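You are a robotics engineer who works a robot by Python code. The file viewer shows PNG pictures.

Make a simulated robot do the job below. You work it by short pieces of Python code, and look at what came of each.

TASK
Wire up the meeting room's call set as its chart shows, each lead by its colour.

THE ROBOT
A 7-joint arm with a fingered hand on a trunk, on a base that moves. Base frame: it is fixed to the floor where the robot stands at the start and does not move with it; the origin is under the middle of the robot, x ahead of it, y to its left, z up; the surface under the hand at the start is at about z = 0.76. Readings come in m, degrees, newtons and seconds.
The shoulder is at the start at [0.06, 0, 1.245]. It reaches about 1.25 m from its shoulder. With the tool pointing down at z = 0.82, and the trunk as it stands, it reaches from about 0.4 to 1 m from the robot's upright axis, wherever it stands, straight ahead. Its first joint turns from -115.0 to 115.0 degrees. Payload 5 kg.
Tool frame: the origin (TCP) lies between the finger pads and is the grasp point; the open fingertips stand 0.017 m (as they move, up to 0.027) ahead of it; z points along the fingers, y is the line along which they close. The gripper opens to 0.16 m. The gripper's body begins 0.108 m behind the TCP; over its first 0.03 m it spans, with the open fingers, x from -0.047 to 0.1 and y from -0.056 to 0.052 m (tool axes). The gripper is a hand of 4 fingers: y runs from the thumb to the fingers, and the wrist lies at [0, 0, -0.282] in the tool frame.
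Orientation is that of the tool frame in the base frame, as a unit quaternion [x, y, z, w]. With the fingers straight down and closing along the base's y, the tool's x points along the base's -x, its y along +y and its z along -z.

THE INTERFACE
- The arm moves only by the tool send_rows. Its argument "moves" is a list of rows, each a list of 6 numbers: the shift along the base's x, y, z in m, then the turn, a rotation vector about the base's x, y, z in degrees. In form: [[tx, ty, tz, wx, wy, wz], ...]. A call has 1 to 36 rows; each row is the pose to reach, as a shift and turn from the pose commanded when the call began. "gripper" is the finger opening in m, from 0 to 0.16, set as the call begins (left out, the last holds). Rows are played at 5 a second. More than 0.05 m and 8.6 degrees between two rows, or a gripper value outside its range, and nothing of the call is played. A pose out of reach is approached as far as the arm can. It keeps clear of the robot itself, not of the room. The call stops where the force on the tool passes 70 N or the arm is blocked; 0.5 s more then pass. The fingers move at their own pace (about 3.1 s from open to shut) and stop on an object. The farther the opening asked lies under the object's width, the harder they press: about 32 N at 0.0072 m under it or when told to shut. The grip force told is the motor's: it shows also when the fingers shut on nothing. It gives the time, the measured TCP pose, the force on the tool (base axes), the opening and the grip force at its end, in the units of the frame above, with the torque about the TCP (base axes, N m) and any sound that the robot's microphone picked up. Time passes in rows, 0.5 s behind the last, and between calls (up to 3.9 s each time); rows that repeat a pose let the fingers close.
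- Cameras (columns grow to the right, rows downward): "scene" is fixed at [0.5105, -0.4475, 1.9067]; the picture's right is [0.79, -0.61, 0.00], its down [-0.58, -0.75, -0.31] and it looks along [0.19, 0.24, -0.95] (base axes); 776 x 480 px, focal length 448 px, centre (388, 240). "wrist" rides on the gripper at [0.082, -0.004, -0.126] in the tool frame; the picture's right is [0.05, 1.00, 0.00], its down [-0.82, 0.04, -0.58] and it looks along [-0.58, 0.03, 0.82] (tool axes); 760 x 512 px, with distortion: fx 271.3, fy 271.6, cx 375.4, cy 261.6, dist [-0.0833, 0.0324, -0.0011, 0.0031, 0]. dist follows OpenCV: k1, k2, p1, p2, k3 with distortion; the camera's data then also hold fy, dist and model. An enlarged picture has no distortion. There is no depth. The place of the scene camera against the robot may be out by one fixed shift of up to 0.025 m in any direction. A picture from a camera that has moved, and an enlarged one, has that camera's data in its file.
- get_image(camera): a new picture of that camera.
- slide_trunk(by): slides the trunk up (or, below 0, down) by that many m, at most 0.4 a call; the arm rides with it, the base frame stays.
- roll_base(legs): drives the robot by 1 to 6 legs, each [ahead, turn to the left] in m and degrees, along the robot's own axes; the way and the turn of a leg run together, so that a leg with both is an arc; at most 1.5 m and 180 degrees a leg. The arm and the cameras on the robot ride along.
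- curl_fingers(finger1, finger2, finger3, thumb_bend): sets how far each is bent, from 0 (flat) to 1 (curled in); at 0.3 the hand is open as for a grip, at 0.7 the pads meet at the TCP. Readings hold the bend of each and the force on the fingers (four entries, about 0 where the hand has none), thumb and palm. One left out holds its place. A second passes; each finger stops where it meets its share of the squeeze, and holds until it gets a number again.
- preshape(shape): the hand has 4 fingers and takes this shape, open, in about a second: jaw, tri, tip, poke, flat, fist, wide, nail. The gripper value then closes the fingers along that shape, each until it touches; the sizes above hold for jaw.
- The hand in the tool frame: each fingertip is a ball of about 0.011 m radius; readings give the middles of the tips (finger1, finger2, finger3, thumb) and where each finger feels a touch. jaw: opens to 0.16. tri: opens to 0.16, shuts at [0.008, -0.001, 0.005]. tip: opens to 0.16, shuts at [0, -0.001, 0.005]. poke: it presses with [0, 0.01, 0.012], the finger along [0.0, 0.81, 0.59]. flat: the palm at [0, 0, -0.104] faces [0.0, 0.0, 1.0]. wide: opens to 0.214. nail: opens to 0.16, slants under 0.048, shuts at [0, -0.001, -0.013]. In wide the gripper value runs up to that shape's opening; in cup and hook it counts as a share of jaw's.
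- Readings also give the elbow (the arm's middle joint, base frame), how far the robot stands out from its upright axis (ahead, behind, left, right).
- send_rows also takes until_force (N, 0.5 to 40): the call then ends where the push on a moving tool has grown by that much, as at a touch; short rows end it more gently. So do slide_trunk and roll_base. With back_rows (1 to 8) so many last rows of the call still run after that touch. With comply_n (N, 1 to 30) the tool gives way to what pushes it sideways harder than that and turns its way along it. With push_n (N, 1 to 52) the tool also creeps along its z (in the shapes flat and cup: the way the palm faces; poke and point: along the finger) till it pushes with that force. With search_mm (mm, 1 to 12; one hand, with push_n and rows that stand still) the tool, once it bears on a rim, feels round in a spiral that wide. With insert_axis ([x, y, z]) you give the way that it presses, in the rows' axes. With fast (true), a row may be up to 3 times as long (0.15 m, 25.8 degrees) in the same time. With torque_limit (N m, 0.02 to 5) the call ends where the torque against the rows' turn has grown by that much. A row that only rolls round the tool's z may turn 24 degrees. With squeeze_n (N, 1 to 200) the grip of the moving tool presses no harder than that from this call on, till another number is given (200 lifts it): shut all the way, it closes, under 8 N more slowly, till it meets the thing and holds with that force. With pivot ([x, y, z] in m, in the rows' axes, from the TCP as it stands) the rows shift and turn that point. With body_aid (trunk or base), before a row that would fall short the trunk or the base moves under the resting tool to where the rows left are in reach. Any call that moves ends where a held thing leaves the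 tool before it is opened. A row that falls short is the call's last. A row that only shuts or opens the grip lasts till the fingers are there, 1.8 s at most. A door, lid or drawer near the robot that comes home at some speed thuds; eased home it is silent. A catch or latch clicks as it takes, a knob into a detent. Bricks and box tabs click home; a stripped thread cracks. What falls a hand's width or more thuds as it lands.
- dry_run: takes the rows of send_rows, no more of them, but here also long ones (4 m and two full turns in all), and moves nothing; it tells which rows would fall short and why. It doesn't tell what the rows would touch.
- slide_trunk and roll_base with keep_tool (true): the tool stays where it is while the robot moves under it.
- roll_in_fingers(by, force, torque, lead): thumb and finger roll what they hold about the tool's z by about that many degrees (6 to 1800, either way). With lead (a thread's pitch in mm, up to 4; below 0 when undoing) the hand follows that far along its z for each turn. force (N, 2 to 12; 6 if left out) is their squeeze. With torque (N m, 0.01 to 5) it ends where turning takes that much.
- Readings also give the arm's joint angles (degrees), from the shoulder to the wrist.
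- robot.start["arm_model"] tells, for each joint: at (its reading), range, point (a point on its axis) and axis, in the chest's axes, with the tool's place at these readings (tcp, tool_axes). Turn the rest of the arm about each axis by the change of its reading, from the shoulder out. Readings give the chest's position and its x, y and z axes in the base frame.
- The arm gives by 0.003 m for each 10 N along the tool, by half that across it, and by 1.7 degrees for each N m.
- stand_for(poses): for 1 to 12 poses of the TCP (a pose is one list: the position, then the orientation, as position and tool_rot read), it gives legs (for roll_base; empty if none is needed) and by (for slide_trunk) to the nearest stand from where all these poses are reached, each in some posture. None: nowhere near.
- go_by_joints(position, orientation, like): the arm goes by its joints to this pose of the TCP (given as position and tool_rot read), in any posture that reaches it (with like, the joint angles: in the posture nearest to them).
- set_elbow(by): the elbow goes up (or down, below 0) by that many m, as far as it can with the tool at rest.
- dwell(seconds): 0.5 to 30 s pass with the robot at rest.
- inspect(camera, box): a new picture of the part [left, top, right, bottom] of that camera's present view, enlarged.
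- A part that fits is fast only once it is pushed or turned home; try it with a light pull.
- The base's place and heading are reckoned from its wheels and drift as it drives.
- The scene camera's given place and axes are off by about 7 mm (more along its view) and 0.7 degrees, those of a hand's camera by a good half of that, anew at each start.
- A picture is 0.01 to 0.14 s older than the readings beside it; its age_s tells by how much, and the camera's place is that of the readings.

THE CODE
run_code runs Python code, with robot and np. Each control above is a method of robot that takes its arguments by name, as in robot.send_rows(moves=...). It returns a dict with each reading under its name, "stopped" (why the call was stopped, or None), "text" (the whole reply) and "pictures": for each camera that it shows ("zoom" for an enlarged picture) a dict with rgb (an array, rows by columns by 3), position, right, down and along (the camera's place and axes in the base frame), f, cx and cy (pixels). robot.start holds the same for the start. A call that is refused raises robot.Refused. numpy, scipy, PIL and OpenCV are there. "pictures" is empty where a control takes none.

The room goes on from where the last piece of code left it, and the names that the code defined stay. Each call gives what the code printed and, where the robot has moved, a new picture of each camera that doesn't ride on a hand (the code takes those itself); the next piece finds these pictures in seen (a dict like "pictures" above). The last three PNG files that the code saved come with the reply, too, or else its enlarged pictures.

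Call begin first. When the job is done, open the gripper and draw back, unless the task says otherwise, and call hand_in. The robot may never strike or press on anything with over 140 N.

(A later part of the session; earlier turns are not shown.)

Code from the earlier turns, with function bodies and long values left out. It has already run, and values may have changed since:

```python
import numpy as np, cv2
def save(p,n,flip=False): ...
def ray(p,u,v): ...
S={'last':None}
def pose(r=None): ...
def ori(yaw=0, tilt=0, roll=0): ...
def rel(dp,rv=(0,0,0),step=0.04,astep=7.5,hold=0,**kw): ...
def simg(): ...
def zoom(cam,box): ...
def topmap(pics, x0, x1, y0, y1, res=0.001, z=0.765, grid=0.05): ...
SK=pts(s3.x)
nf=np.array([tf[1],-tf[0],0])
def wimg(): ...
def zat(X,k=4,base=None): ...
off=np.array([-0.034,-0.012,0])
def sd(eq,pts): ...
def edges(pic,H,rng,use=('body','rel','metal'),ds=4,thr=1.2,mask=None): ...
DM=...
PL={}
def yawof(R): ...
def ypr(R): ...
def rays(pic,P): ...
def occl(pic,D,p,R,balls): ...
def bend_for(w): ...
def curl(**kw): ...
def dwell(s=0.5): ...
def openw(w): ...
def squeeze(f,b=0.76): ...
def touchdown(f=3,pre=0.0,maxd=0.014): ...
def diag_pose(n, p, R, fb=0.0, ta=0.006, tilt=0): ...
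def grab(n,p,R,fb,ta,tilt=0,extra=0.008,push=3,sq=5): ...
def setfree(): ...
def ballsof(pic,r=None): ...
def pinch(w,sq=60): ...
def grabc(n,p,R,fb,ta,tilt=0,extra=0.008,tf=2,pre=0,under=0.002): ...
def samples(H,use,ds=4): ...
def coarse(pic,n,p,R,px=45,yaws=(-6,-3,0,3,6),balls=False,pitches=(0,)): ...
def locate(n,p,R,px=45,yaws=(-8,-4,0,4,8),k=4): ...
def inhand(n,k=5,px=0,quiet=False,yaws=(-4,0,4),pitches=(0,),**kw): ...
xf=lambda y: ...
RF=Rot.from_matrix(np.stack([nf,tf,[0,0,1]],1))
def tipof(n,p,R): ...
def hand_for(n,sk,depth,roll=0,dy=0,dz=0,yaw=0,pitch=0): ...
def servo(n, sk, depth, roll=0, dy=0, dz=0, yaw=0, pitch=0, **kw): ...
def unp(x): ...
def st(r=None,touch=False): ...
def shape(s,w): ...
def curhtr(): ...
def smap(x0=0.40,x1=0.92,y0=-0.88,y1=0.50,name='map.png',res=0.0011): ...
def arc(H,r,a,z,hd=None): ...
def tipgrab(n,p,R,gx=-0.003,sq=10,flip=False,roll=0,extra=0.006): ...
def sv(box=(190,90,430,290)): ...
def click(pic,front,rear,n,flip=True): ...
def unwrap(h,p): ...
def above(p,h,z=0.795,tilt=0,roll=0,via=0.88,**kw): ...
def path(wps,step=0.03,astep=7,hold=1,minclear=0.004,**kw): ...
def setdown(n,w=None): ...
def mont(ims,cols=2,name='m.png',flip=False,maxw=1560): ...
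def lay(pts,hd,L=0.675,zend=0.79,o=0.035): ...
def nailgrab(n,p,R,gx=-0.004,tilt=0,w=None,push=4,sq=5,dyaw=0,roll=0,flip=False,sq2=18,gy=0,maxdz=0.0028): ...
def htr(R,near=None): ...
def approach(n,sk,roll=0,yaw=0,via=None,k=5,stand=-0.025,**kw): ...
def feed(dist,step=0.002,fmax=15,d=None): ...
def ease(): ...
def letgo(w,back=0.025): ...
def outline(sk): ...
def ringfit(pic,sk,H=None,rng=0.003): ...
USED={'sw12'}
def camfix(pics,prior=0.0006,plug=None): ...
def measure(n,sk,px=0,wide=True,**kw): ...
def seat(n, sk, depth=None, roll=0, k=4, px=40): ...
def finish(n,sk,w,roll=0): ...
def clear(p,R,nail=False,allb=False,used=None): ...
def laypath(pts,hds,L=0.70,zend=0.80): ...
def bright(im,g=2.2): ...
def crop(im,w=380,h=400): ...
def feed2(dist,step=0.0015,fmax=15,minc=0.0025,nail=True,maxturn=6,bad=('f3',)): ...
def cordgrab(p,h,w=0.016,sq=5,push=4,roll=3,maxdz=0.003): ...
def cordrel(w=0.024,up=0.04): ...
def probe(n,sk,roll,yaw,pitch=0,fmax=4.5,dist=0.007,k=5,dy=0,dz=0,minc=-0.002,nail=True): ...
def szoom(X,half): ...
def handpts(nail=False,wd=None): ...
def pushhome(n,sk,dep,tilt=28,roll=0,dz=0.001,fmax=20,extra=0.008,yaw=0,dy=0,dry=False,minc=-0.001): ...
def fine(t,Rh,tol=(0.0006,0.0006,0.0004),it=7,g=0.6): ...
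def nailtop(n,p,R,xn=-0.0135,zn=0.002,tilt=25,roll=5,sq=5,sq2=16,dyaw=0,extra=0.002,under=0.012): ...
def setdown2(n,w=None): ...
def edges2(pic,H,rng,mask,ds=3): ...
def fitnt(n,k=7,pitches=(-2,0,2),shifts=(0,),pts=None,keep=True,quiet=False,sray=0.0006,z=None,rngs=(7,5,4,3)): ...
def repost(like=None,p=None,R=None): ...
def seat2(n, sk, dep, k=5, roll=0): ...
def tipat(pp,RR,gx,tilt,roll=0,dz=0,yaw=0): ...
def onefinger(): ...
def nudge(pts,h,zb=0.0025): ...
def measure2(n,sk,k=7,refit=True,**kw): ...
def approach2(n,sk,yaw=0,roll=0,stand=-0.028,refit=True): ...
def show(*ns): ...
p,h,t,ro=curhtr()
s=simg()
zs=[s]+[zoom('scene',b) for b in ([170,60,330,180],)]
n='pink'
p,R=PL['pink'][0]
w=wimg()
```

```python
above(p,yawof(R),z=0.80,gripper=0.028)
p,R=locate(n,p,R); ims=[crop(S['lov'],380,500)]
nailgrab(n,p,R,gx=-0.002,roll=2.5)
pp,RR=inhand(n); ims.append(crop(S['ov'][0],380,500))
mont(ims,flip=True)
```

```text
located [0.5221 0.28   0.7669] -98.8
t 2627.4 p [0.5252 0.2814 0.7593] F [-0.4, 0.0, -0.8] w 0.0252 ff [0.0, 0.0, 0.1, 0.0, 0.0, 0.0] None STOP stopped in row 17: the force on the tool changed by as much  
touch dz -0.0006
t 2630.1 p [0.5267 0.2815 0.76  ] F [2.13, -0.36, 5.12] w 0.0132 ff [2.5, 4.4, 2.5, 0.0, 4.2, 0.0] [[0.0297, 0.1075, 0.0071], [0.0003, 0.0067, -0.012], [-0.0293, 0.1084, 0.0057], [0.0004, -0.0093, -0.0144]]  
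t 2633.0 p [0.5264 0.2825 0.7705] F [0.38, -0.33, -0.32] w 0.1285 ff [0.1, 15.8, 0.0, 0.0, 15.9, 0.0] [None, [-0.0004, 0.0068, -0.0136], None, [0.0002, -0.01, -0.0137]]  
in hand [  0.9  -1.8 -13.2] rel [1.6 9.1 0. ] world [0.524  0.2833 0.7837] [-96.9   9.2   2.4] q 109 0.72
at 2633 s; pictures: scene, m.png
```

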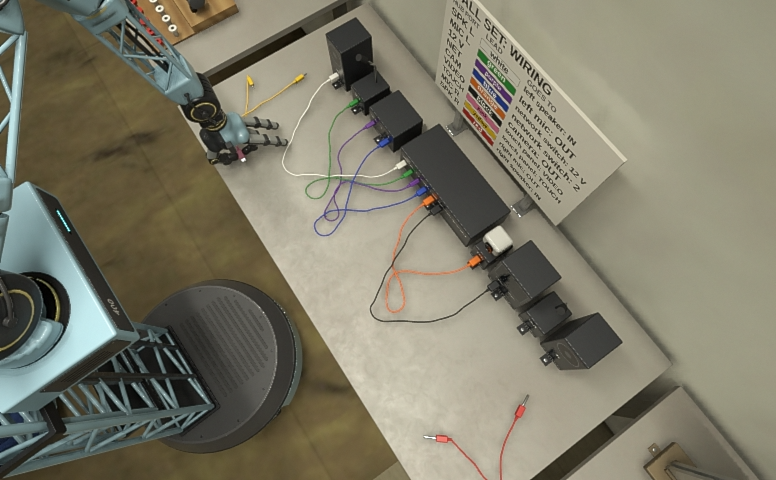

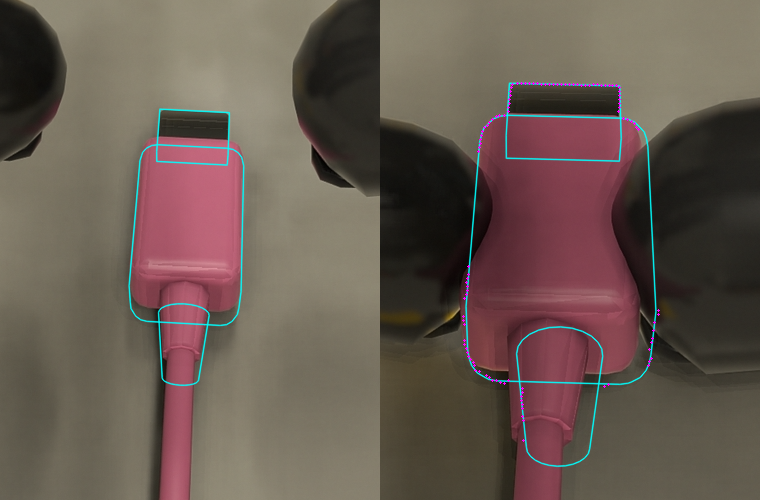

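```python
path([([0.54,0.30,0.95],-97,0,2),([0.56,0.32,1.25],-80,0,0),([0.58,0.30,1.48],-60,0,0)],step=0.025); dwell(); st()
print(S['last']['joint angles'],S['last'].get('elbow'))
w=wimg(); save(w['rgb'][::-1,::-1],'w.png'); z=zoom('scene',[150,40,390,200]); save(z['rgb'],'z.png')
```

```text
t 2641.3 p [0.578  0.2984 1.4809] F [0.32, -0.05, -0.1] w 0.1291 ff [0.0, 15.9, 0.0, 0.0, 15.9, 0.0]   
[-59.0, 12.8, -35.9, 82.7, 7.0, 87.0, -6.6] [0.158, 0.1093, 1.7424]
at 2642 s; pictures: scene, w.png, z.png
```

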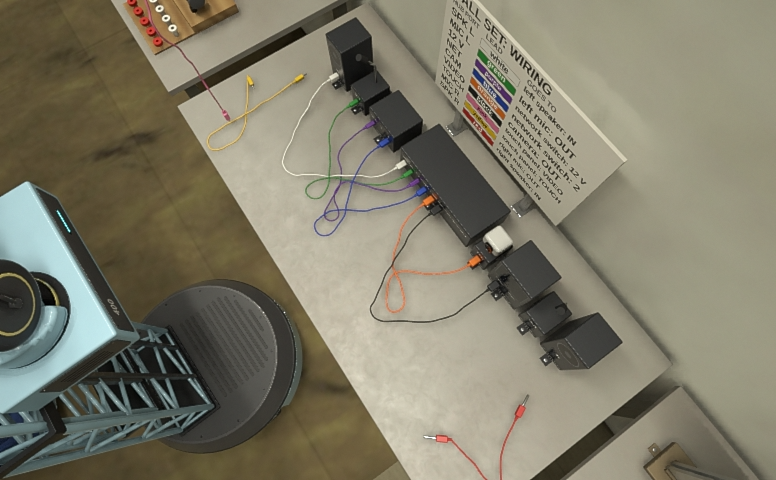

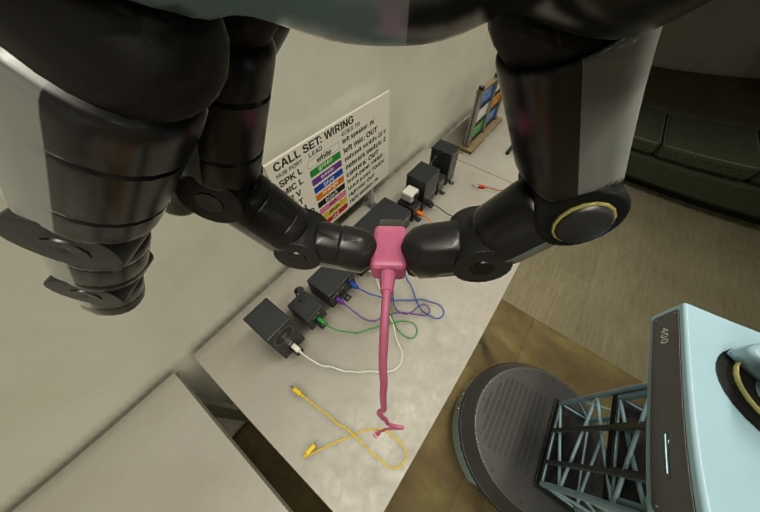

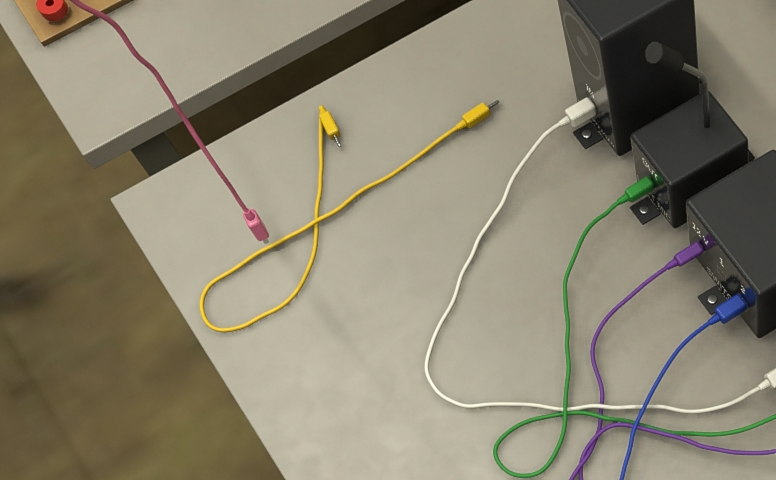

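```python
show('tri')
z['position']=z['position']+off
o1,d1=ray(z,267,246); o2,d2=ray(w,759-376,511-437)
A=np.c_[d1,-d2]; t_=np.linalg.lstsq(A,o2-o1,rcond=None)[0]; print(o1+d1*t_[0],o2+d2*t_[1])
```

```text
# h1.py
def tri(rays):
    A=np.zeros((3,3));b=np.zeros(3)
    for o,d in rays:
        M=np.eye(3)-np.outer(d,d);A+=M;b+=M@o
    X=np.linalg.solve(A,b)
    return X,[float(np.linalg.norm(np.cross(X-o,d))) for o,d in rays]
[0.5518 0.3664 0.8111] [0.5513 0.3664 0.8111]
at 2642 s; pictures: none, as the robot has not moved
```

```python
path([([0.54,0.1,1.48],-80,0,0),([0.62,-0.12,1.48],-90,0,0),([0.71,-0.17,1.46],-90,0,0)],step=0.02); dwell(2); st()
print(S['last']['joint angles'])
w=wimg(); save(w['rgb'][::-1,::-1],'w.png')
```

```text
t 2652.3 p [ 0.7109 -0.1711  1.4598] F [-0.09, 0.14, -0.07] w 0.1291 ff [0.1, 16.0, 0.0, 0.0, 15.9, 0.0]   
[-19.4, 27.0, -53.7, 72.8, 21.9, 90.4, -31.0]
at 2653 s; pictures: scene, w.png
```

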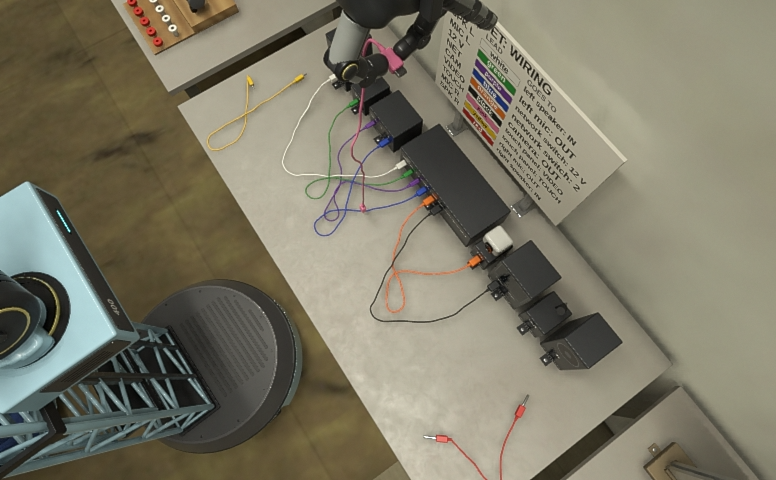

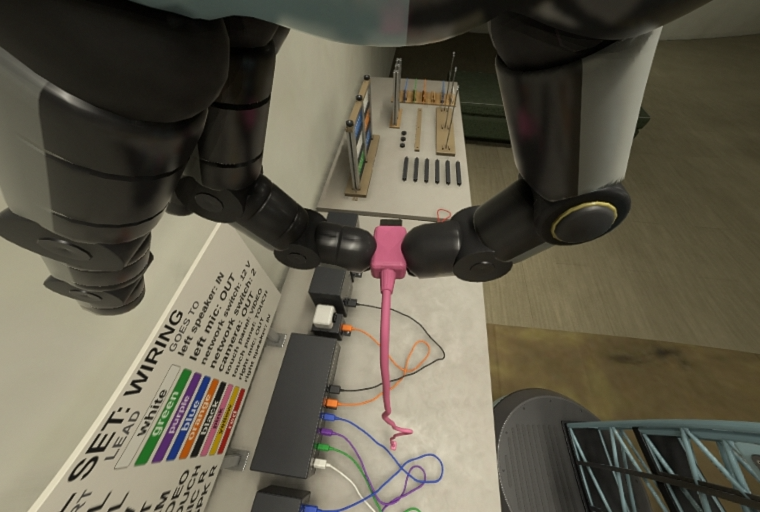

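```python
path([([0.72,-0.205,1.45],-90,0,0)],step=0.01); dwell(2)
w=wimg(); z=zoom('scene',[330,180,430,250]); z['position']=z['position']+off
z2=zat(np.array([0.70,-0.13,0.79]),5,w)
mont([z,z2['rgb'][::-1,::-1]])
```

```text
at 2662 s; pictures: scene, m.png
```

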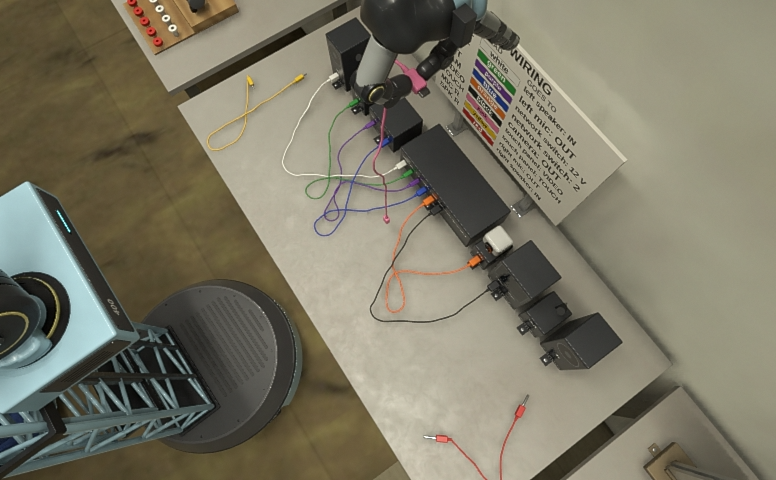

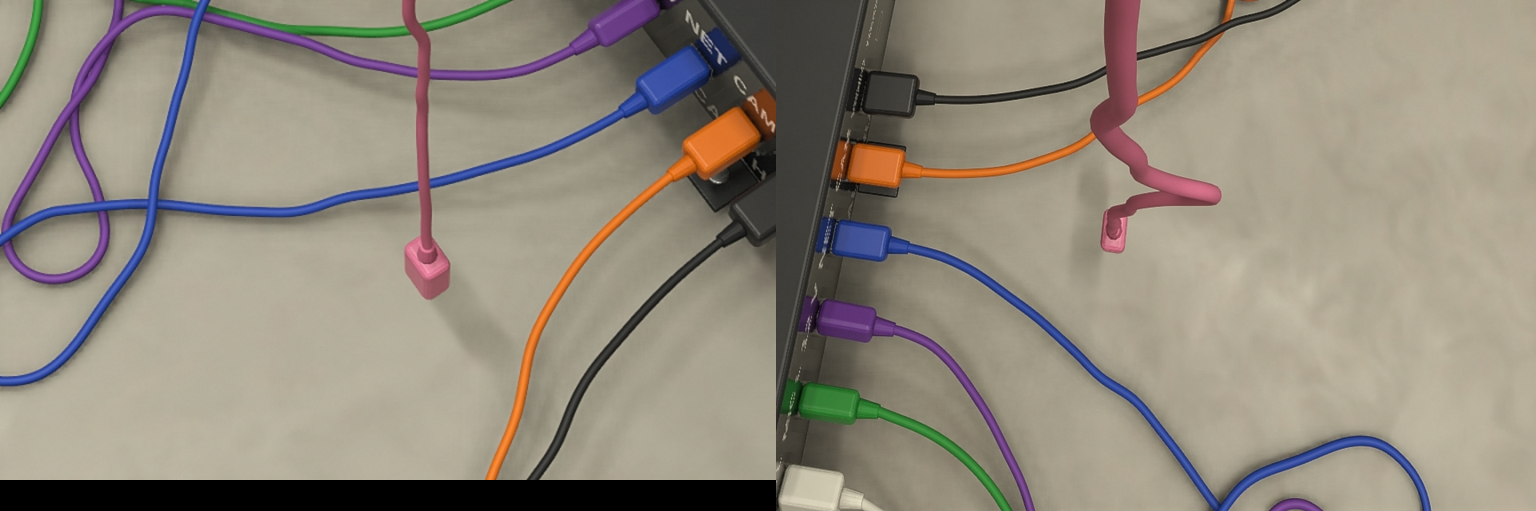

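```python
pts=[(0.72,-0.205),(0.60,-0.215),(0.51,-0.25),(0.475,-0.37),(0.53,-0.50),(0.62,-0.525),(0.72,-0.525)]
wp=laypath(pts,[-90,-90,-90,-75,-35,-8,-3],L=0.672,zend=0.795)
for q in wp: print(np.round(q[0],3),q[1])
path(wp[:3],step=0.015); dwell(); 
```

```text
arc 0.677
[ 0.72  -0.205  1.433] -90
[ 0.6   -0.215  1.319] -90
[ 0.51  -0.25   1.228] -90
[ 0.475 -0.37   1.111] -75
[ 0.53  -0.5    0.977] -35
[ 0.62  -0.525  0.889] -8
[ 0.72  -0.525  0.795] -3
at 2669 s; pictures: scene
```

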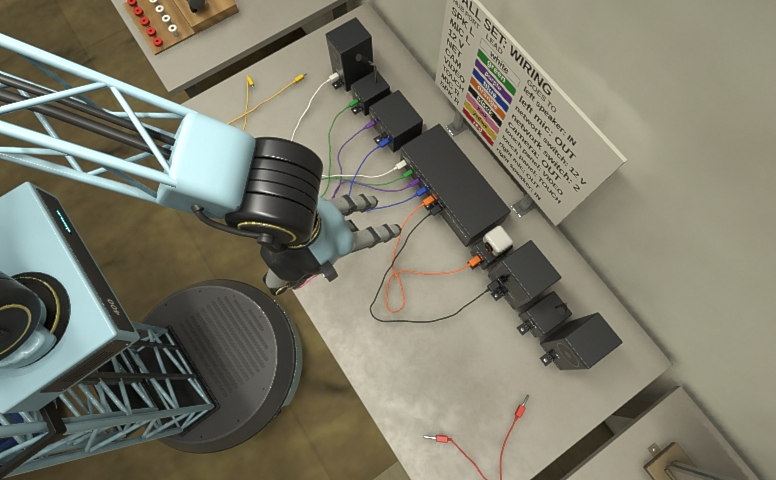

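```python
path(wp[3:],step=0.015); dwell(); st()
pp,RR=inhand(n); w=wimg(); save(w['rgb'][::-1,::-1],'w.png'); print(S['last']['joint angles'])
```

```text
t 2681.1 p [ 0.7208 -0.5259  0.7961] F [-0.25, 0.29, -0.29] w 0.1295 ff [0.1, 16.0, 0.0, 0.0, 15.9, 0.0]   
in hand [-2.8 -1.2 -9. ] rel [-0.3  5.9 -2.5] world [ 0.7238 -0.5277  0.8052] [-3.3  5.5 -2.9] q 142 0.98
[29.8, 73.2, -17.1, 63.6, 23.0, 45.7, -138.3]
at 2681 s; pictures: scene, w.png
```

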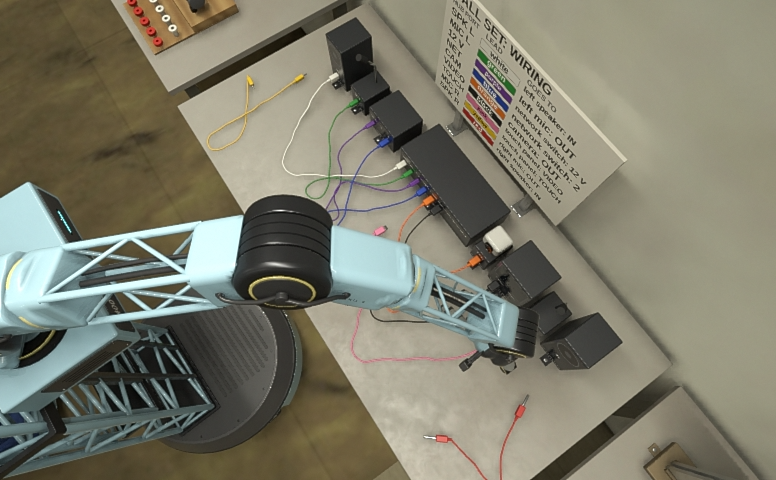

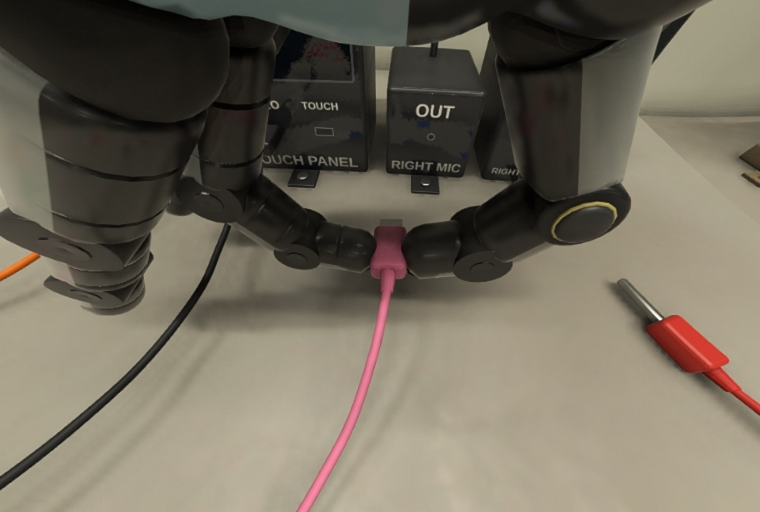

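```python
path([([0.725,-0.505,0.785],-3,0,3)],step=0.01)
p,R=setdown(n); ims=[crop(S['lov'],380,500)]
path([(np.r_[p[:2],0.805],yawof(R),35,6.5)],step=0.01); dwell(); print(S['last']['joint angles'])
p,R=locate(n,p,R); ims.append(crop(S['lov'],380,500)); mont(ims,flip=True)
```

```text
t 2685.1 p [ 0.7256 -0.5052  0.7593] F [-0.7, 0.3, 0.6] w 0.1292 ff [0.0, 16.4, 0.0, 0.0, 17.6, 0.0]  STOP stopped in row 7: the force on the tool changed by as much a 
located [ 0.7277 -0.5063  0.7669] -7.1
[64.3, 70.4, 27.8, 87.2, 34.1, 7.5, -172.7]
located [ 0.7281 -0.5068  0.7669] -7.0
at 2691 s; pictures: scene, m.png
```

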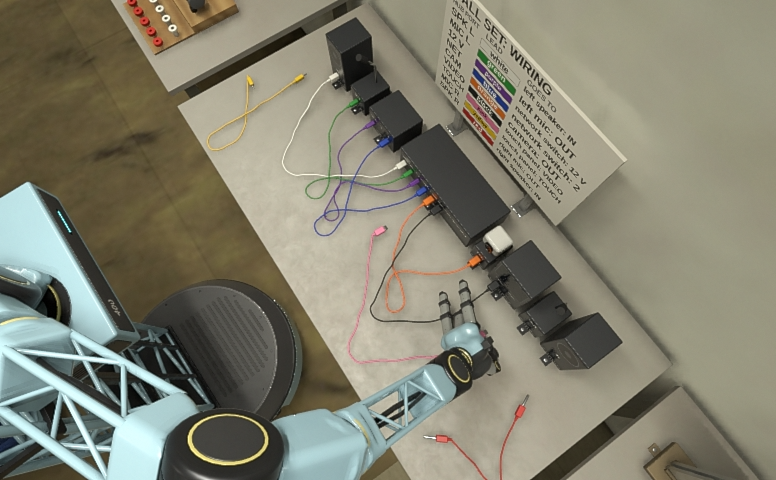

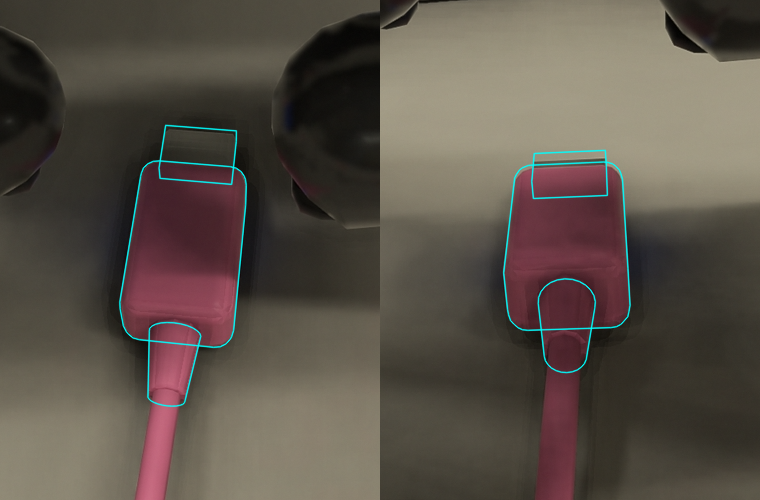

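```python
print([ (j['range']) for j in robot.start['arm_model']['joints']] if 'joints' in robot.start['arm_model'] else robot.start['arm_model'])
def dry(wps,step=0.02):
    p,h,t,ro=curhtr(); cur=np.r_[p,h,t,ro]; L=[]
    for w in wps:
        nx=np.r_[np.array(w[0],float),w[1:4]]; d=nx-cur; k=int(max(1,np.ceil(np.linalg.norm(d[:3])/step),np.ceil(np.abs(d[3:]).sum()/7)))
        L+=[cur+d*(i+1)/k for i in range(k)]; cur=nx
    p0,Ra=pose()
    rows=[list(map(float,np.r_[c[:3]-p0,(ori(*c[3:])*Ra.inv()).as_rotvec(degrees=True)])) for c in L]
    return robot.dry_run(moves=rows[:36])['text']
print(dry([([0.712,-0.505,0.77],-7,35,6.5),([0.77,-0.476,0.83],-3,35,3),([0.815,-0.478,0.80],-3,35,3)]))
print(clear(SK['tpT']-nf*0.027,ori(-2,35,3),True,True))
```

```text
{'at': [34.51, 30.93, 22.61, 112.54, -17.86, 39.9, -90.96], 'range': [[-112.0, 112.0], [-18.0, 155.0], [-147.0, 147.0], [2.0, 147.0], [-164.0, 164.0], [-115.0, 115.0], [-172.0, 172.0]], 'point': [[0.0599, 0.0, -0.0999], [0.0599, 0.0, 0.0001], [0.1233, -0.0436, 0.1285], [0.3089, -0.151, 0.4078], [0.4348, -0.1663, 0.3211], [0.6359, -0.1694, 0.0808], [0.6359, -0.1694, 0.0108]], 'axis': [[0.0001, 0.0, -1.0], [0.5665, 0.8241, 0.0], [0.4235, -0.2911, 0.8578], [0.2511, 0.9476, 0.1976], [0.6416, -0.0101, -0.7669], [0.0167, 0.9999, 0.0009], [0.0003, 0.0009, -1.0]], 'slides': [False, False, False, False, False, False, False], 'tcp': [0.636, -0.1692, -0.2009], 'tool_axes': [[-1.0, -0.0001, -0.0003], [-0.0001, 1.0, 0.0009], [0.0003, 0.0009, -1.0]]}
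every row is in reach
fingertips at the last pose, as now bent (base frame): [[0.789, -0.352, 0.801], [0.81, -0.455, 0.81], [0.838, -0.357, 0.835], [0.806, -0.504, 0.81]]
[(0.0015, 'f2', 'plug tpV'), (0.002, 'f3', 'cam'), (0.0038, 'f1', 'plug cam'), (0.0194, 'f3', 'tp')]
at 2691 s; pictures: scene
```

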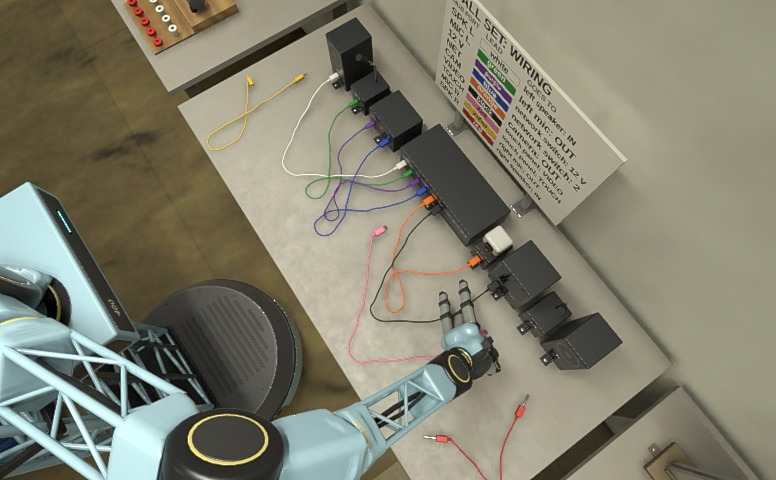

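```python
path([(np.r_[p[:2]-[0.02,0],0.90],yawof(R),35,6.5)],step=0.02)
repost(like=[40,60,0,87,-70,-20,-70])
path([(np.r_[p[:2],0.805],yawof(R),35,6.5)],step=0.015); dwell(); print(S['last']['joint angles'])
p,R=locate(n,p,R); mont([crop(S['lov'],380,500)],flip=True)
```

```text
[72.9, 64.3, 38.6, 94.0, -23.2, 9.3, -118.2] None
[69.7, 73.4, 36.2, 87.5, -25.8, 6.4, -118.8]
located [ 0.7281 -0.508   0.7669] -7.2
at 2698 s; pictures: scene, m.png
```

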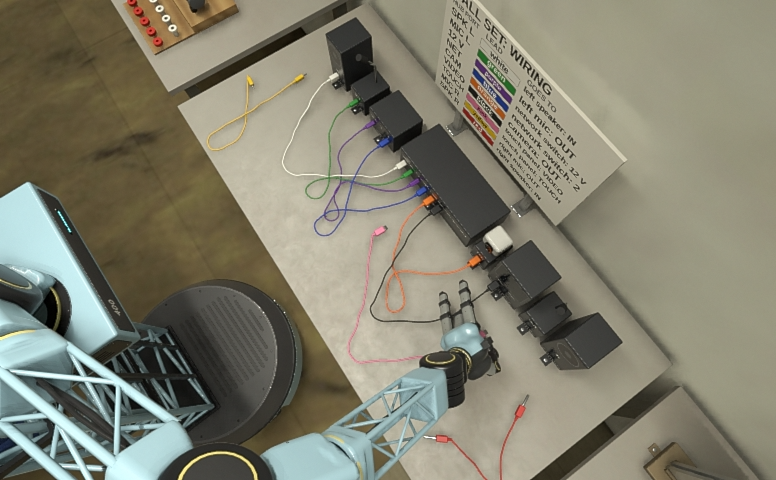

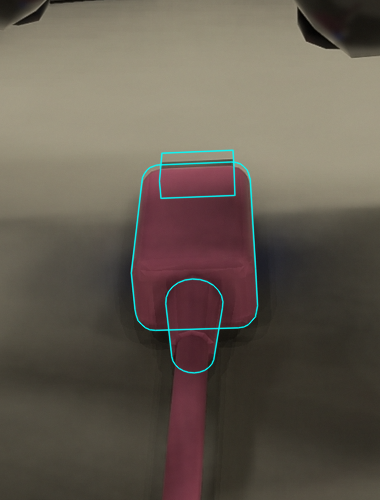

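```python
nailtop(n,p,R,xn=-0.015,zn=0.001,tilt=35,roll=6.5)
rel([0,0,0.01],step=0.005,hold=2)
S['ih']=(S['ih'][0]+[0,0,0.0006],S['ih'][1]); S['qray']=S['ih'][0].copy(); pp,RR=fitnt(n,shifts=(-0.0007,0,0.0007)); print(pp,ypr(RR))
mont([bright(crop(S['ov'][0],420,500),1.4),bright(crop(S['z']['rgb'],420,500),1.4)],flip=True)
for dep in (-0.028,-0.004,DM[n]['ml']):
    t,Rh=hand_for(n,'tpT',dep); print(dep,np.round(htr(Rh),1),clear(t,Rh,True,True))
```

```text
t 2708.2 p [ 0.7143 -0.5057  0.7677] F [-0.07, 0.05, 0.05] w 0.0182 ff [0.0, 0.1, 0.1, 0.0, 0.0, 0.0] None  
err [-0.5 -0.6  1.7]
planned [-11.1  -0.7   8.7] [-0.1 35.1 -6.5]
t 2710.3 p [ 0.7153 -0.5042  0.7682] F [-0.15, 0.84, 1.39] w 0.0094 ff [3.4, 3.7, 0.0, 0.0, 3.7, 0.0] [[0.0347, 0.1105, 0.0021], [-0.0039, 0.0074, -0.0016], None, [0.0001, -0.009, -0.0027]]  
t 2713.4 p [ 0.7154 -0.5046  0.7821] F [-0.21, -0.11, -0.28] w 0.1251 ff [0.0, 14.2, 0.0, 0.1, 14.2, 0.0] [None, [-0.0029, 0.0086, -0.002], None, [-0.0021, -0.0087, -0.0018]]  
[[0.0003, 0.0157, -0.0111], [0.0005, -0.0183, -0.0132]]
nt [-10.6  -0.9   9.6] rel [-2.8 37.8 -4.5] n {'rel': 7, 'body': 104, 'metal': 0} q 0.86 pri [-0.5 -1.5 -0. ]
[ 0.7302 -0.5084  0.7889] [-9.1  2.9  3.6]
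-0.028 [-1.1 37.9  2.7] [(0.0233, 'f3', 'plug cam'), (0.0248, 'f2', 'plug tpV'), (0.0433, 'f3', 'cam'), (0.0556, 'f3', 'tp')]
-0.004 [-1.1 37.9  2.7] [(0.0079, 'f2', 'plug tpV'), (0.0193, 'f1', 'plug cam'), (0.0193, 'f3', 'cam'), (0.035, 'f3', 'tp')]
0.0086 [-1.1 37.9  2.7] [(0.0054, 'f2', 'plug tpV'), (0.0067, 'f1', 'plug cam'), (0.0067, 'f3', 'cam'), (0.0228, 'thn', 'tp')]
at 2714 s; pictures: scene, m.png
```

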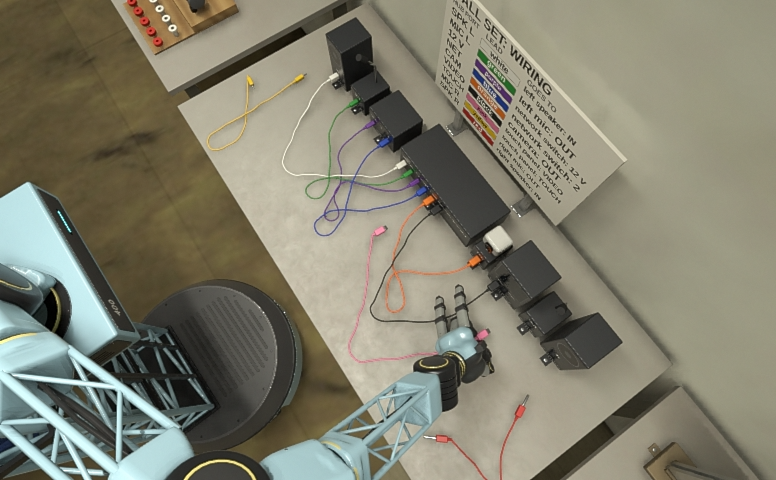

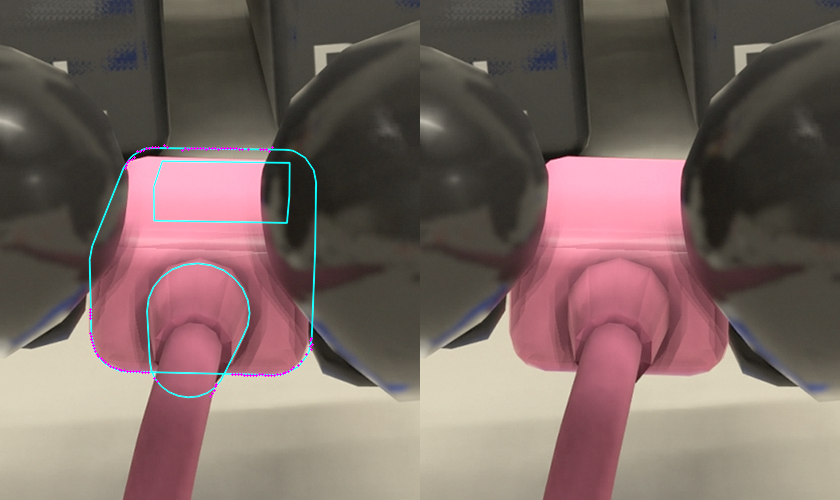

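```python
show('edges2','edges','occl','ballsof','hulls','parts','lab')
```

```text
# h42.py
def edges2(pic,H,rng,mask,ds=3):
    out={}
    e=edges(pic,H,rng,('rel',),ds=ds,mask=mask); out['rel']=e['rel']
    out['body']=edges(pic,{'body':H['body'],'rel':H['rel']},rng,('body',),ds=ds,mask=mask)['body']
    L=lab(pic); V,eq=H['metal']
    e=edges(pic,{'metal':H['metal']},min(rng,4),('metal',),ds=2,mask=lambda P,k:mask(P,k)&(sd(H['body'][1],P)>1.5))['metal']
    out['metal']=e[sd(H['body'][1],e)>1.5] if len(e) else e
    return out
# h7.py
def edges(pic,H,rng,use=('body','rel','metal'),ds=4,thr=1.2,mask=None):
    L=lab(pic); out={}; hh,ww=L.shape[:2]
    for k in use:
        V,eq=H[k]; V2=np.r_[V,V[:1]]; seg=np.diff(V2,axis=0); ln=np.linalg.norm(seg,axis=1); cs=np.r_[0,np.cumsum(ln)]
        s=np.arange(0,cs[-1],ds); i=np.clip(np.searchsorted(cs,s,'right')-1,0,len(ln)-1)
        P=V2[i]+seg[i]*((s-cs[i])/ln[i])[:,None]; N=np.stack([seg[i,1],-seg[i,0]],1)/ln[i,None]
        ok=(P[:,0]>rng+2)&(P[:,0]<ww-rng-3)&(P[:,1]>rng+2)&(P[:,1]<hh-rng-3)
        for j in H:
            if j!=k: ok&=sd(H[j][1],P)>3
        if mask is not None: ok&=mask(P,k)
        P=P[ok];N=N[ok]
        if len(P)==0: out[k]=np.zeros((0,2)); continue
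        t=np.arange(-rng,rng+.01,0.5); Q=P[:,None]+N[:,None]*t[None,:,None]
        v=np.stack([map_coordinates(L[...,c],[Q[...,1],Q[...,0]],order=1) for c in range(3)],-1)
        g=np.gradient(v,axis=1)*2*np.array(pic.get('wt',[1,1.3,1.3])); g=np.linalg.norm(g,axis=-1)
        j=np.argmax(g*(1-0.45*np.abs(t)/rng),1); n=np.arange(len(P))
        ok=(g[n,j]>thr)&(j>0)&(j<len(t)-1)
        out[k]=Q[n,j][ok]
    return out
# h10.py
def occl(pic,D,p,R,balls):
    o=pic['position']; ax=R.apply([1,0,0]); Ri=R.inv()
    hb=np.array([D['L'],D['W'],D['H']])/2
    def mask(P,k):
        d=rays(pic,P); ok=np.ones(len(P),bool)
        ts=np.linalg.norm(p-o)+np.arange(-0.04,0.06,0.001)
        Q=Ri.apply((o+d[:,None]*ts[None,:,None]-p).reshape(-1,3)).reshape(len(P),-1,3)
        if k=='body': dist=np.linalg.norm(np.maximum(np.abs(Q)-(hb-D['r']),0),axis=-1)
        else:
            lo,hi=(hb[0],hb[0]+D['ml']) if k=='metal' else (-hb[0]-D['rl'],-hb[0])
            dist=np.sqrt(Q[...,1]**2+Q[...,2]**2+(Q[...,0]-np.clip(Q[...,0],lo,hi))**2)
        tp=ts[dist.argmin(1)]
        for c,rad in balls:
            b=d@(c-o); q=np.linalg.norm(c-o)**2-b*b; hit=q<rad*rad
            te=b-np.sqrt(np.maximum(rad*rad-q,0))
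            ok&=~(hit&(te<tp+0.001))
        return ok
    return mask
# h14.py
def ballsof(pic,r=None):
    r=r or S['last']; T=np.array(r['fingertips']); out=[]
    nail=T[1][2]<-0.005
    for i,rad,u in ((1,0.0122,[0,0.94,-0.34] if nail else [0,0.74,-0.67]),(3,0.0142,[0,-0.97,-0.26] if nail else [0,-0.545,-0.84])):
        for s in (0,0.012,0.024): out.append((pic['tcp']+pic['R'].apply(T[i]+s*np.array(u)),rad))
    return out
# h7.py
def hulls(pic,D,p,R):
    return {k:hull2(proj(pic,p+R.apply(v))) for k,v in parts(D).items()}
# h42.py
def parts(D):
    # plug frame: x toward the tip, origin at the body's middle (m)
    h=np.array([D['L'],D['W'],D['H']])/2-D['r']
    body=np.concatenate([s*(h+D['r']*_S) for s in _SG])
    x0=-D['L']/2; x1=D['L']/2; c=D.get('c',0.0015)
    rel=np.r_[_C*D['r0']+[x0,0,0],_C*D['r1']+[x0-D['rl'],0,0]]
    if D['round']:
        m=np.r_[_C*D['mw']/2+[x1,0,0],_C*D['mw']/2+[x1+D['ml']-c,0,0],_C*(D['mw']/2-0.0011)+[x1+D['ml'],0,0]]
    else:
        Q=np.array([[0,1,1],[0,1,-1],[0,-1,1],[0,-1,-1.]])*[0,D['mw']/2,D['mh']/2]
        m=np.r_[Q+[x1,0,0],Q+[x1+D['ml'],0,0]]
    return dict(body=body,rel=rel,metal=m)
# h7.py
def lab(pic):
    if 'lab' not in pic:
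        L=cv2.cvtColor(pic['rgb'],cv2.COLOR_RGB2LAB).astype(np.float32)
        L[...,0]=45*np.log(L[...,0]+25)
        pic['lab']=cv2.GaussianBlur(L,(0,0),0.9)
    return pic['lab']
at 2714 s; pictures: none, as the robot has not moved
```

```python
src='''
def edges2(pic,H,rng,mask,ds=3):
    out={}; thr=S.get('thr',1.2)
    if 'wt2' in S and S['wt2'] is not None: pic['wt']=S['wt2']
    e=edges(pic,H,rng,('rel',),ds=ds,mask=mask,thr=1.0); out['rel']=e['rel']
    out['body']=edges(pic,{'body':H['body'],'rel':H['rel']},rng,('body',),ds=ds,mask=mask,thr=thr)['body']
    e=edges(pic,{'metal':H['metal']},min(rng,4),('metal',),ds=2,thr=thr,mask=lambda P,k:mask(P,k)&(sd(H['body'][1],P)>1.5))['metal']
    out['metal']=e[sd(H['body'][1],e)>1.5] if len(e) else e
    return out
'''
open('h48.py','w').write(src); exec(src)
S['wt2']=[0.5,1.5,1.5]; S['thr']=4
pp,RR=fitnt(n,pitches=(-3,0,3),shifts=(-0.0007,0,0.0007),rngs=(12,7,5,4,3)); print(pp,ypr(RR))
mont([bright(crop(S['ov'][0],420,500),1.4),bright(crop(S['z']['rgb'],420,500),1.4)],flip=True)
for dep in (-0.028,-0.004,DM[n]['ml']):
    t,Rh=hand_for(n,'tpT',dep); print(dep,np.round(htr(Rh),1),clear(t,Rh,True,True))
```

```text
nt [-10.3  -0.7   9.9] rel [-1.3 40.3 -2.1] n {'rel': 5, 'body': 122, 'metal': 0} q 0.98 pri [ 0.2 -1.2  0.5]
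[ 0.7302 -0.508   0.7886] [-7.6  5.2  5.1]
-0.028 [-2.3 40.3  1.2] [(0.0203, 'f3', 'plug cam'), (0.0239, 'f2', 'plug tpV'), (0.042, 'f3', 'cam'), (0.0551, 'f3', 'tp')]
-0.004 [-2.3 40.3  1.2] [(0.0062, 'f2', 'plug tpV'), (0.0165, 'f3', 'plug cam'), (0.018, 'f3', 'cam'), (0.0352, 'f3', 'tp')]
0.0086 [-2.3 40.3  1.2] [(0.0035, 'f2', 'plug tpV'), (0.0045, 'f1', 'plug cam'), (0.0054, 'f3', 'cam'), (0.0234, 'thn', 'tp')]
at 2714 s; pictures: m.png
```

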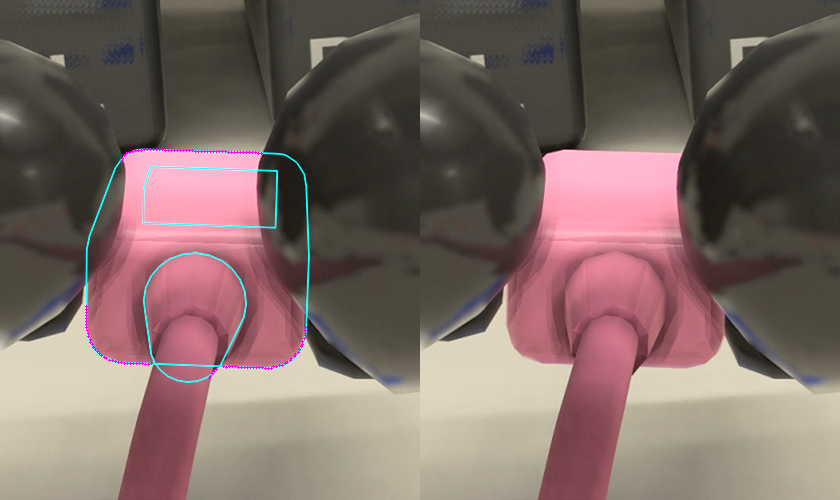

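```python
S['qray']=S['ih'][0].copy()
ims=approach2(n,'tpT',refit=True); mont(ims,cols=3,flip=True); print(S['last']['joint angles'],clear(*pose(),True,True))
```

```text
t 2716.9 p [ 0.7736 -0.4722  0.803 ] F [-0.04, -0.34, -0.11] w 0.1277 ff [0.0, 14.2, 0.0, 0.0, 14.2, 0.0]   
tip [-28.4   1.7   1.5] ypr [0.4 0.1 0.3] ih [-10.3  -0.6  10. ] [-1.2 40.3 -1.9] cam [0. 0. 0.] [] q 128 0.98
tip [-13.4  -0.6  -0.2] ypr [0.  0.3 0.1] ih [-10.3  -0.6  10. ] [-1.2 40.3 -1.8] cam [0. 0. 0.] [] q 126 0.98
tip [-3.7 -0.4 -0.7] ypr [-0.1 -0.2 -0.3] ih [-10.3  -0.6  10. ] [-1.2 40.2 -1.9] cam [-0.1  0.3 -0.3] ['tpT'] q 130 0.97
t 2719.7 p [ 0.7991 -0.476   0.8011] F [-0.06, 0.24, -0.1] w 0.1283 ff [0.0, 14.1, 0.1, 0.0, 14.2, 0.0]   
[63.2, 75.4, 34.8, 84.4, -29.6, -0.5, -118.1] [(0.0052, 'f2', 'plug tpV'), (0.015, 'f3', 'plug cam'), (0.0174, 'f3', 'cam'), (0.0347, 'f3', 'tp')]
at 2720 s; pictures: scene, m.png
```

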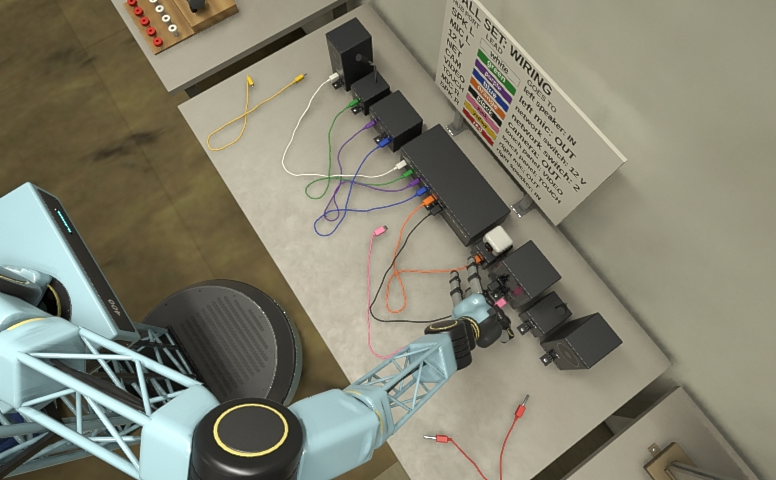

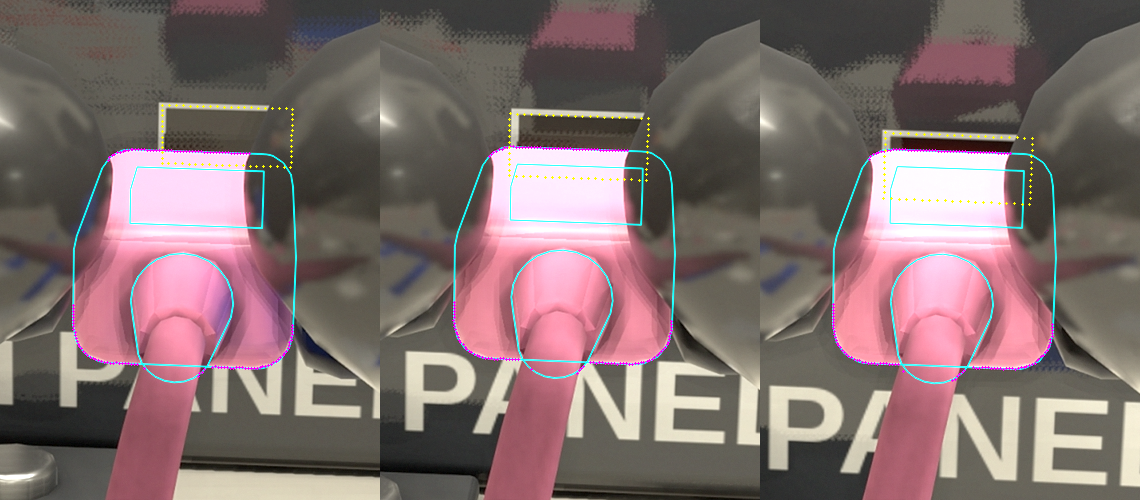

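```python
rel(RF.apply([0.001,0.0004,0.0006]),hold=3)
r=feed(0.009,step=0.001,fmax=9.5)
```

```text
1.0:0.2(0.5,-0.0) | 2.0:0.4(-0.0,-0.2) | 3.0:1.2(0.3,-0.4) | 4.0:0.8(0.3,-0.5) | 5.0:0.4(0.4,-0.3) | 6.0:2.3(0.2,0.2) | 7.0:3.3(-0.1,0.1) | 8.0:3.9(0.0,0.2) | 9.0:5.0(0.6,0.1)
t 2728.8 p [ 0.8067 -0.4774  0.8022] F [-4.96, 0.85, 0.05] w 0.1285 ff [0.0, 15.0, 0.1, 0.0, 14.8, 0.0]
at 2729 s; pictures: scene
```

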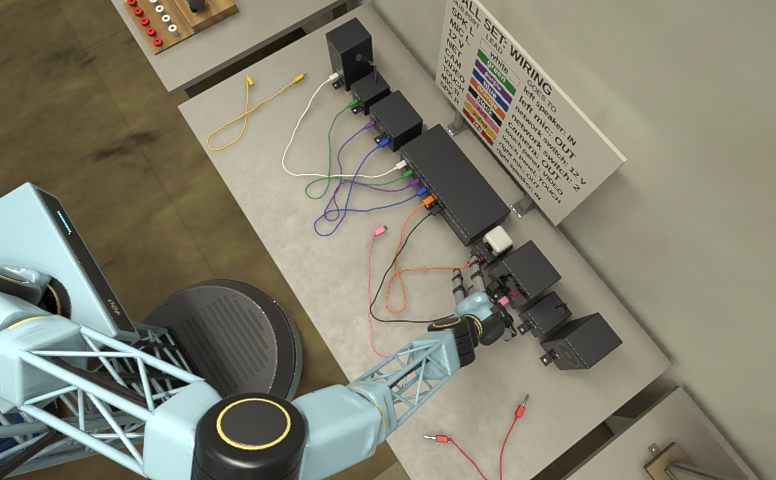

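```python
r=feed(0.009,step=0.001,fmax=16); print(clear(*pose(),True,True))
if r:
    finish(n,'tpT',0.014); d,_=seat2(n,'tpT',DM[n]['ml']); mont([S['ov'][0]],cols=1,flip=True)
```

```text
1.0:6.8(0.2,0.4) | 2.0:7.2(-0.1,0.4) | 3.0:8.8(0.9,0.7) | 4.0:9.4(-0.3,0.9) | 5.0:11.1(-0.4,1.1) | 6.0:13.2(-0.0,0.8) | 7.0:12.1(-0.1,0.6) | 8.0:12.0(-0.1,0.6) | 9.0:12.9(0.6,0.4) snap
t 2737.0 p [ 0.812  -0.4758  0.8027] F [-12.84, 1.37, 0.44] w 0.1309 ff [0.0, 17.5, 0.0, 0.0, 19.1, 0.1]   snap
[(0.0041, 'f2', 'plug tpV'), (0.0042, 'f1', 'plug cam'), (0.0048, 'f3', 'cam'), (0.0225, 'thn', 'tp')]
1.5:15.9(1.4,0.7)
t 2738.1 p [ 0.8123 -0.4758  0.8028] F [-15.82, 2.36, 0.69] w 0.1309 ff [0.0, 18.6, 0.1, 0.1, 18.7, 0.0]   
t 2741.2 p [ 0.8119 -0.4754  0.8025] F [-0.66, 0.23, -0.09] w 0.1308 ff [0.0, 13.8, 0.0, 0.0, 15.1, 0.0]   
t 2742.4 p [ 0.8121 -0.4771  0.8016] F [-1.42, 0.28, 0.21] w 0.0148 ff [0.1, 0.0, 0.0, 0.1, 0.0, 0.1]   
tpT depth 7.9 of 8.6 ypr [1.  1.7 0.5] off [ 0.4 -0.1] q 104
at 2744 s; pictures: scene, m.png
```

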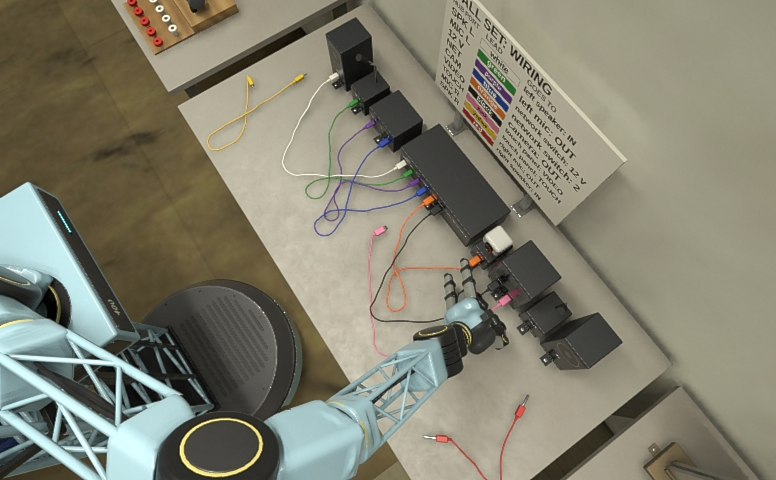

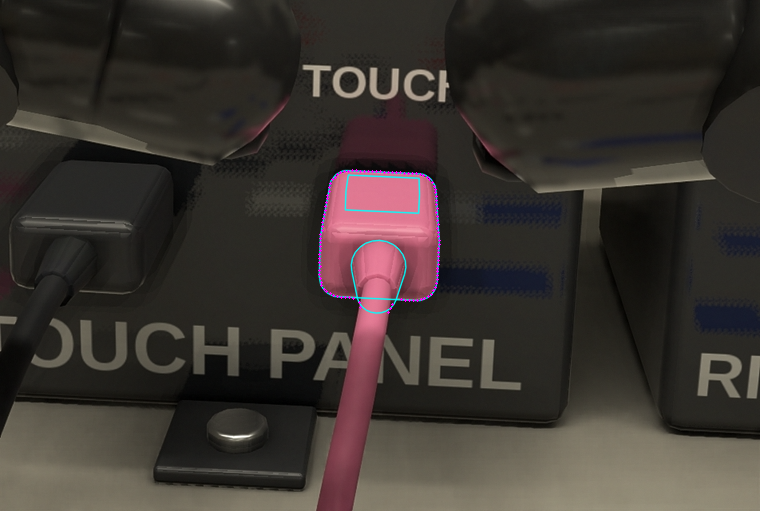

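```python
z=zoom('scene',[350,205,420,255]); z['position']=z['position']+off; save(z['rgb'],'z.png')
c,h,t,ro=curhtr()
path([(c+[-0.04,0,0.07],h,25,0),([0.66,-0.25,0.90],0,15,0)],gripper=0.028); print(S['last']['joint angles'])
```

```text
[36.5, 45.5, 13.7, 115.0, -21.6, 7.1, -96.7]
at 2747 s; pictures: scene, z.png
```

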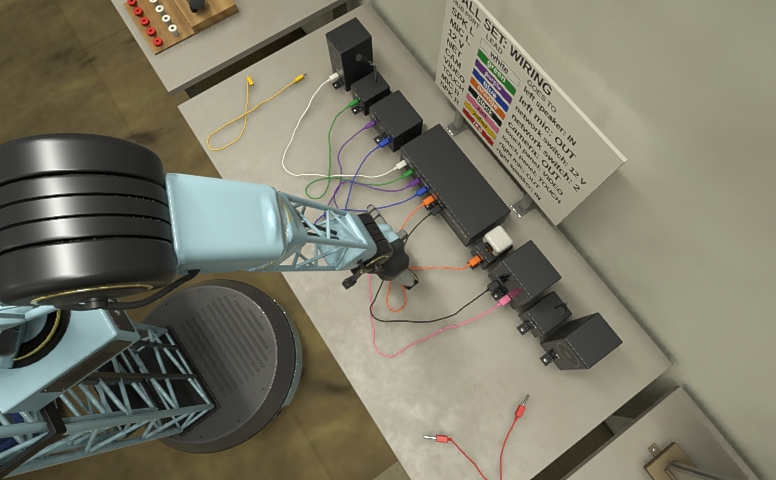

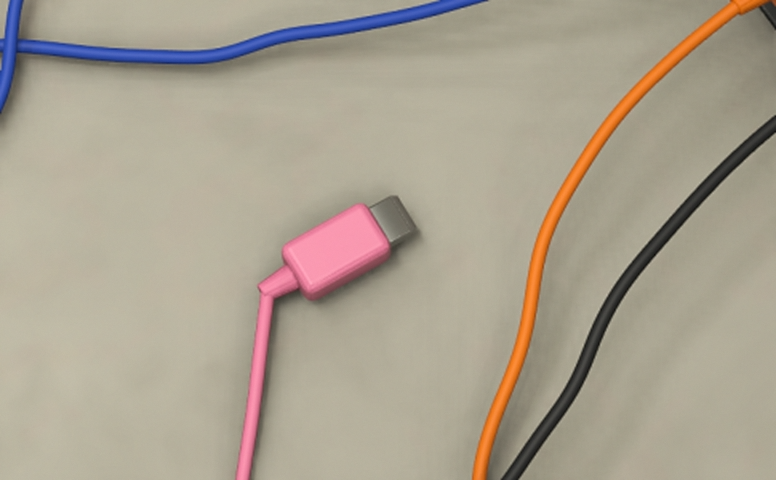

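```python
p,R=click(z,(378,228),(296,270),n,flip=False); print(p,yawof(R))
above(p,yawof(R),z=0.80,gripper=0.028)
p,R=locate(n,p,R,px=70); ims=[crop(S['lov'],380,500)]
path([(np.r_[p[:2],0.805],yawof(R),35,6.5)],step=0.01); dwell(); print(S['last']['joint angles'])
p,R=locate(n,p,R); ims.append(crop(S['lov'],380,500)); mont(ims,flip=True)
```

```text
[ 0.6975 -0.136   0.7669] -9.076655245536116
located [ 0.6963 -0.1343  0.7669] -7.2
[20.6, 57.7, 4.3, 121.7, -15.6, -33.8, -84.7]
located [ 0.695  -0.1339  0.7669] -6.8
at 2752 s; pictures: scene, m.png
```

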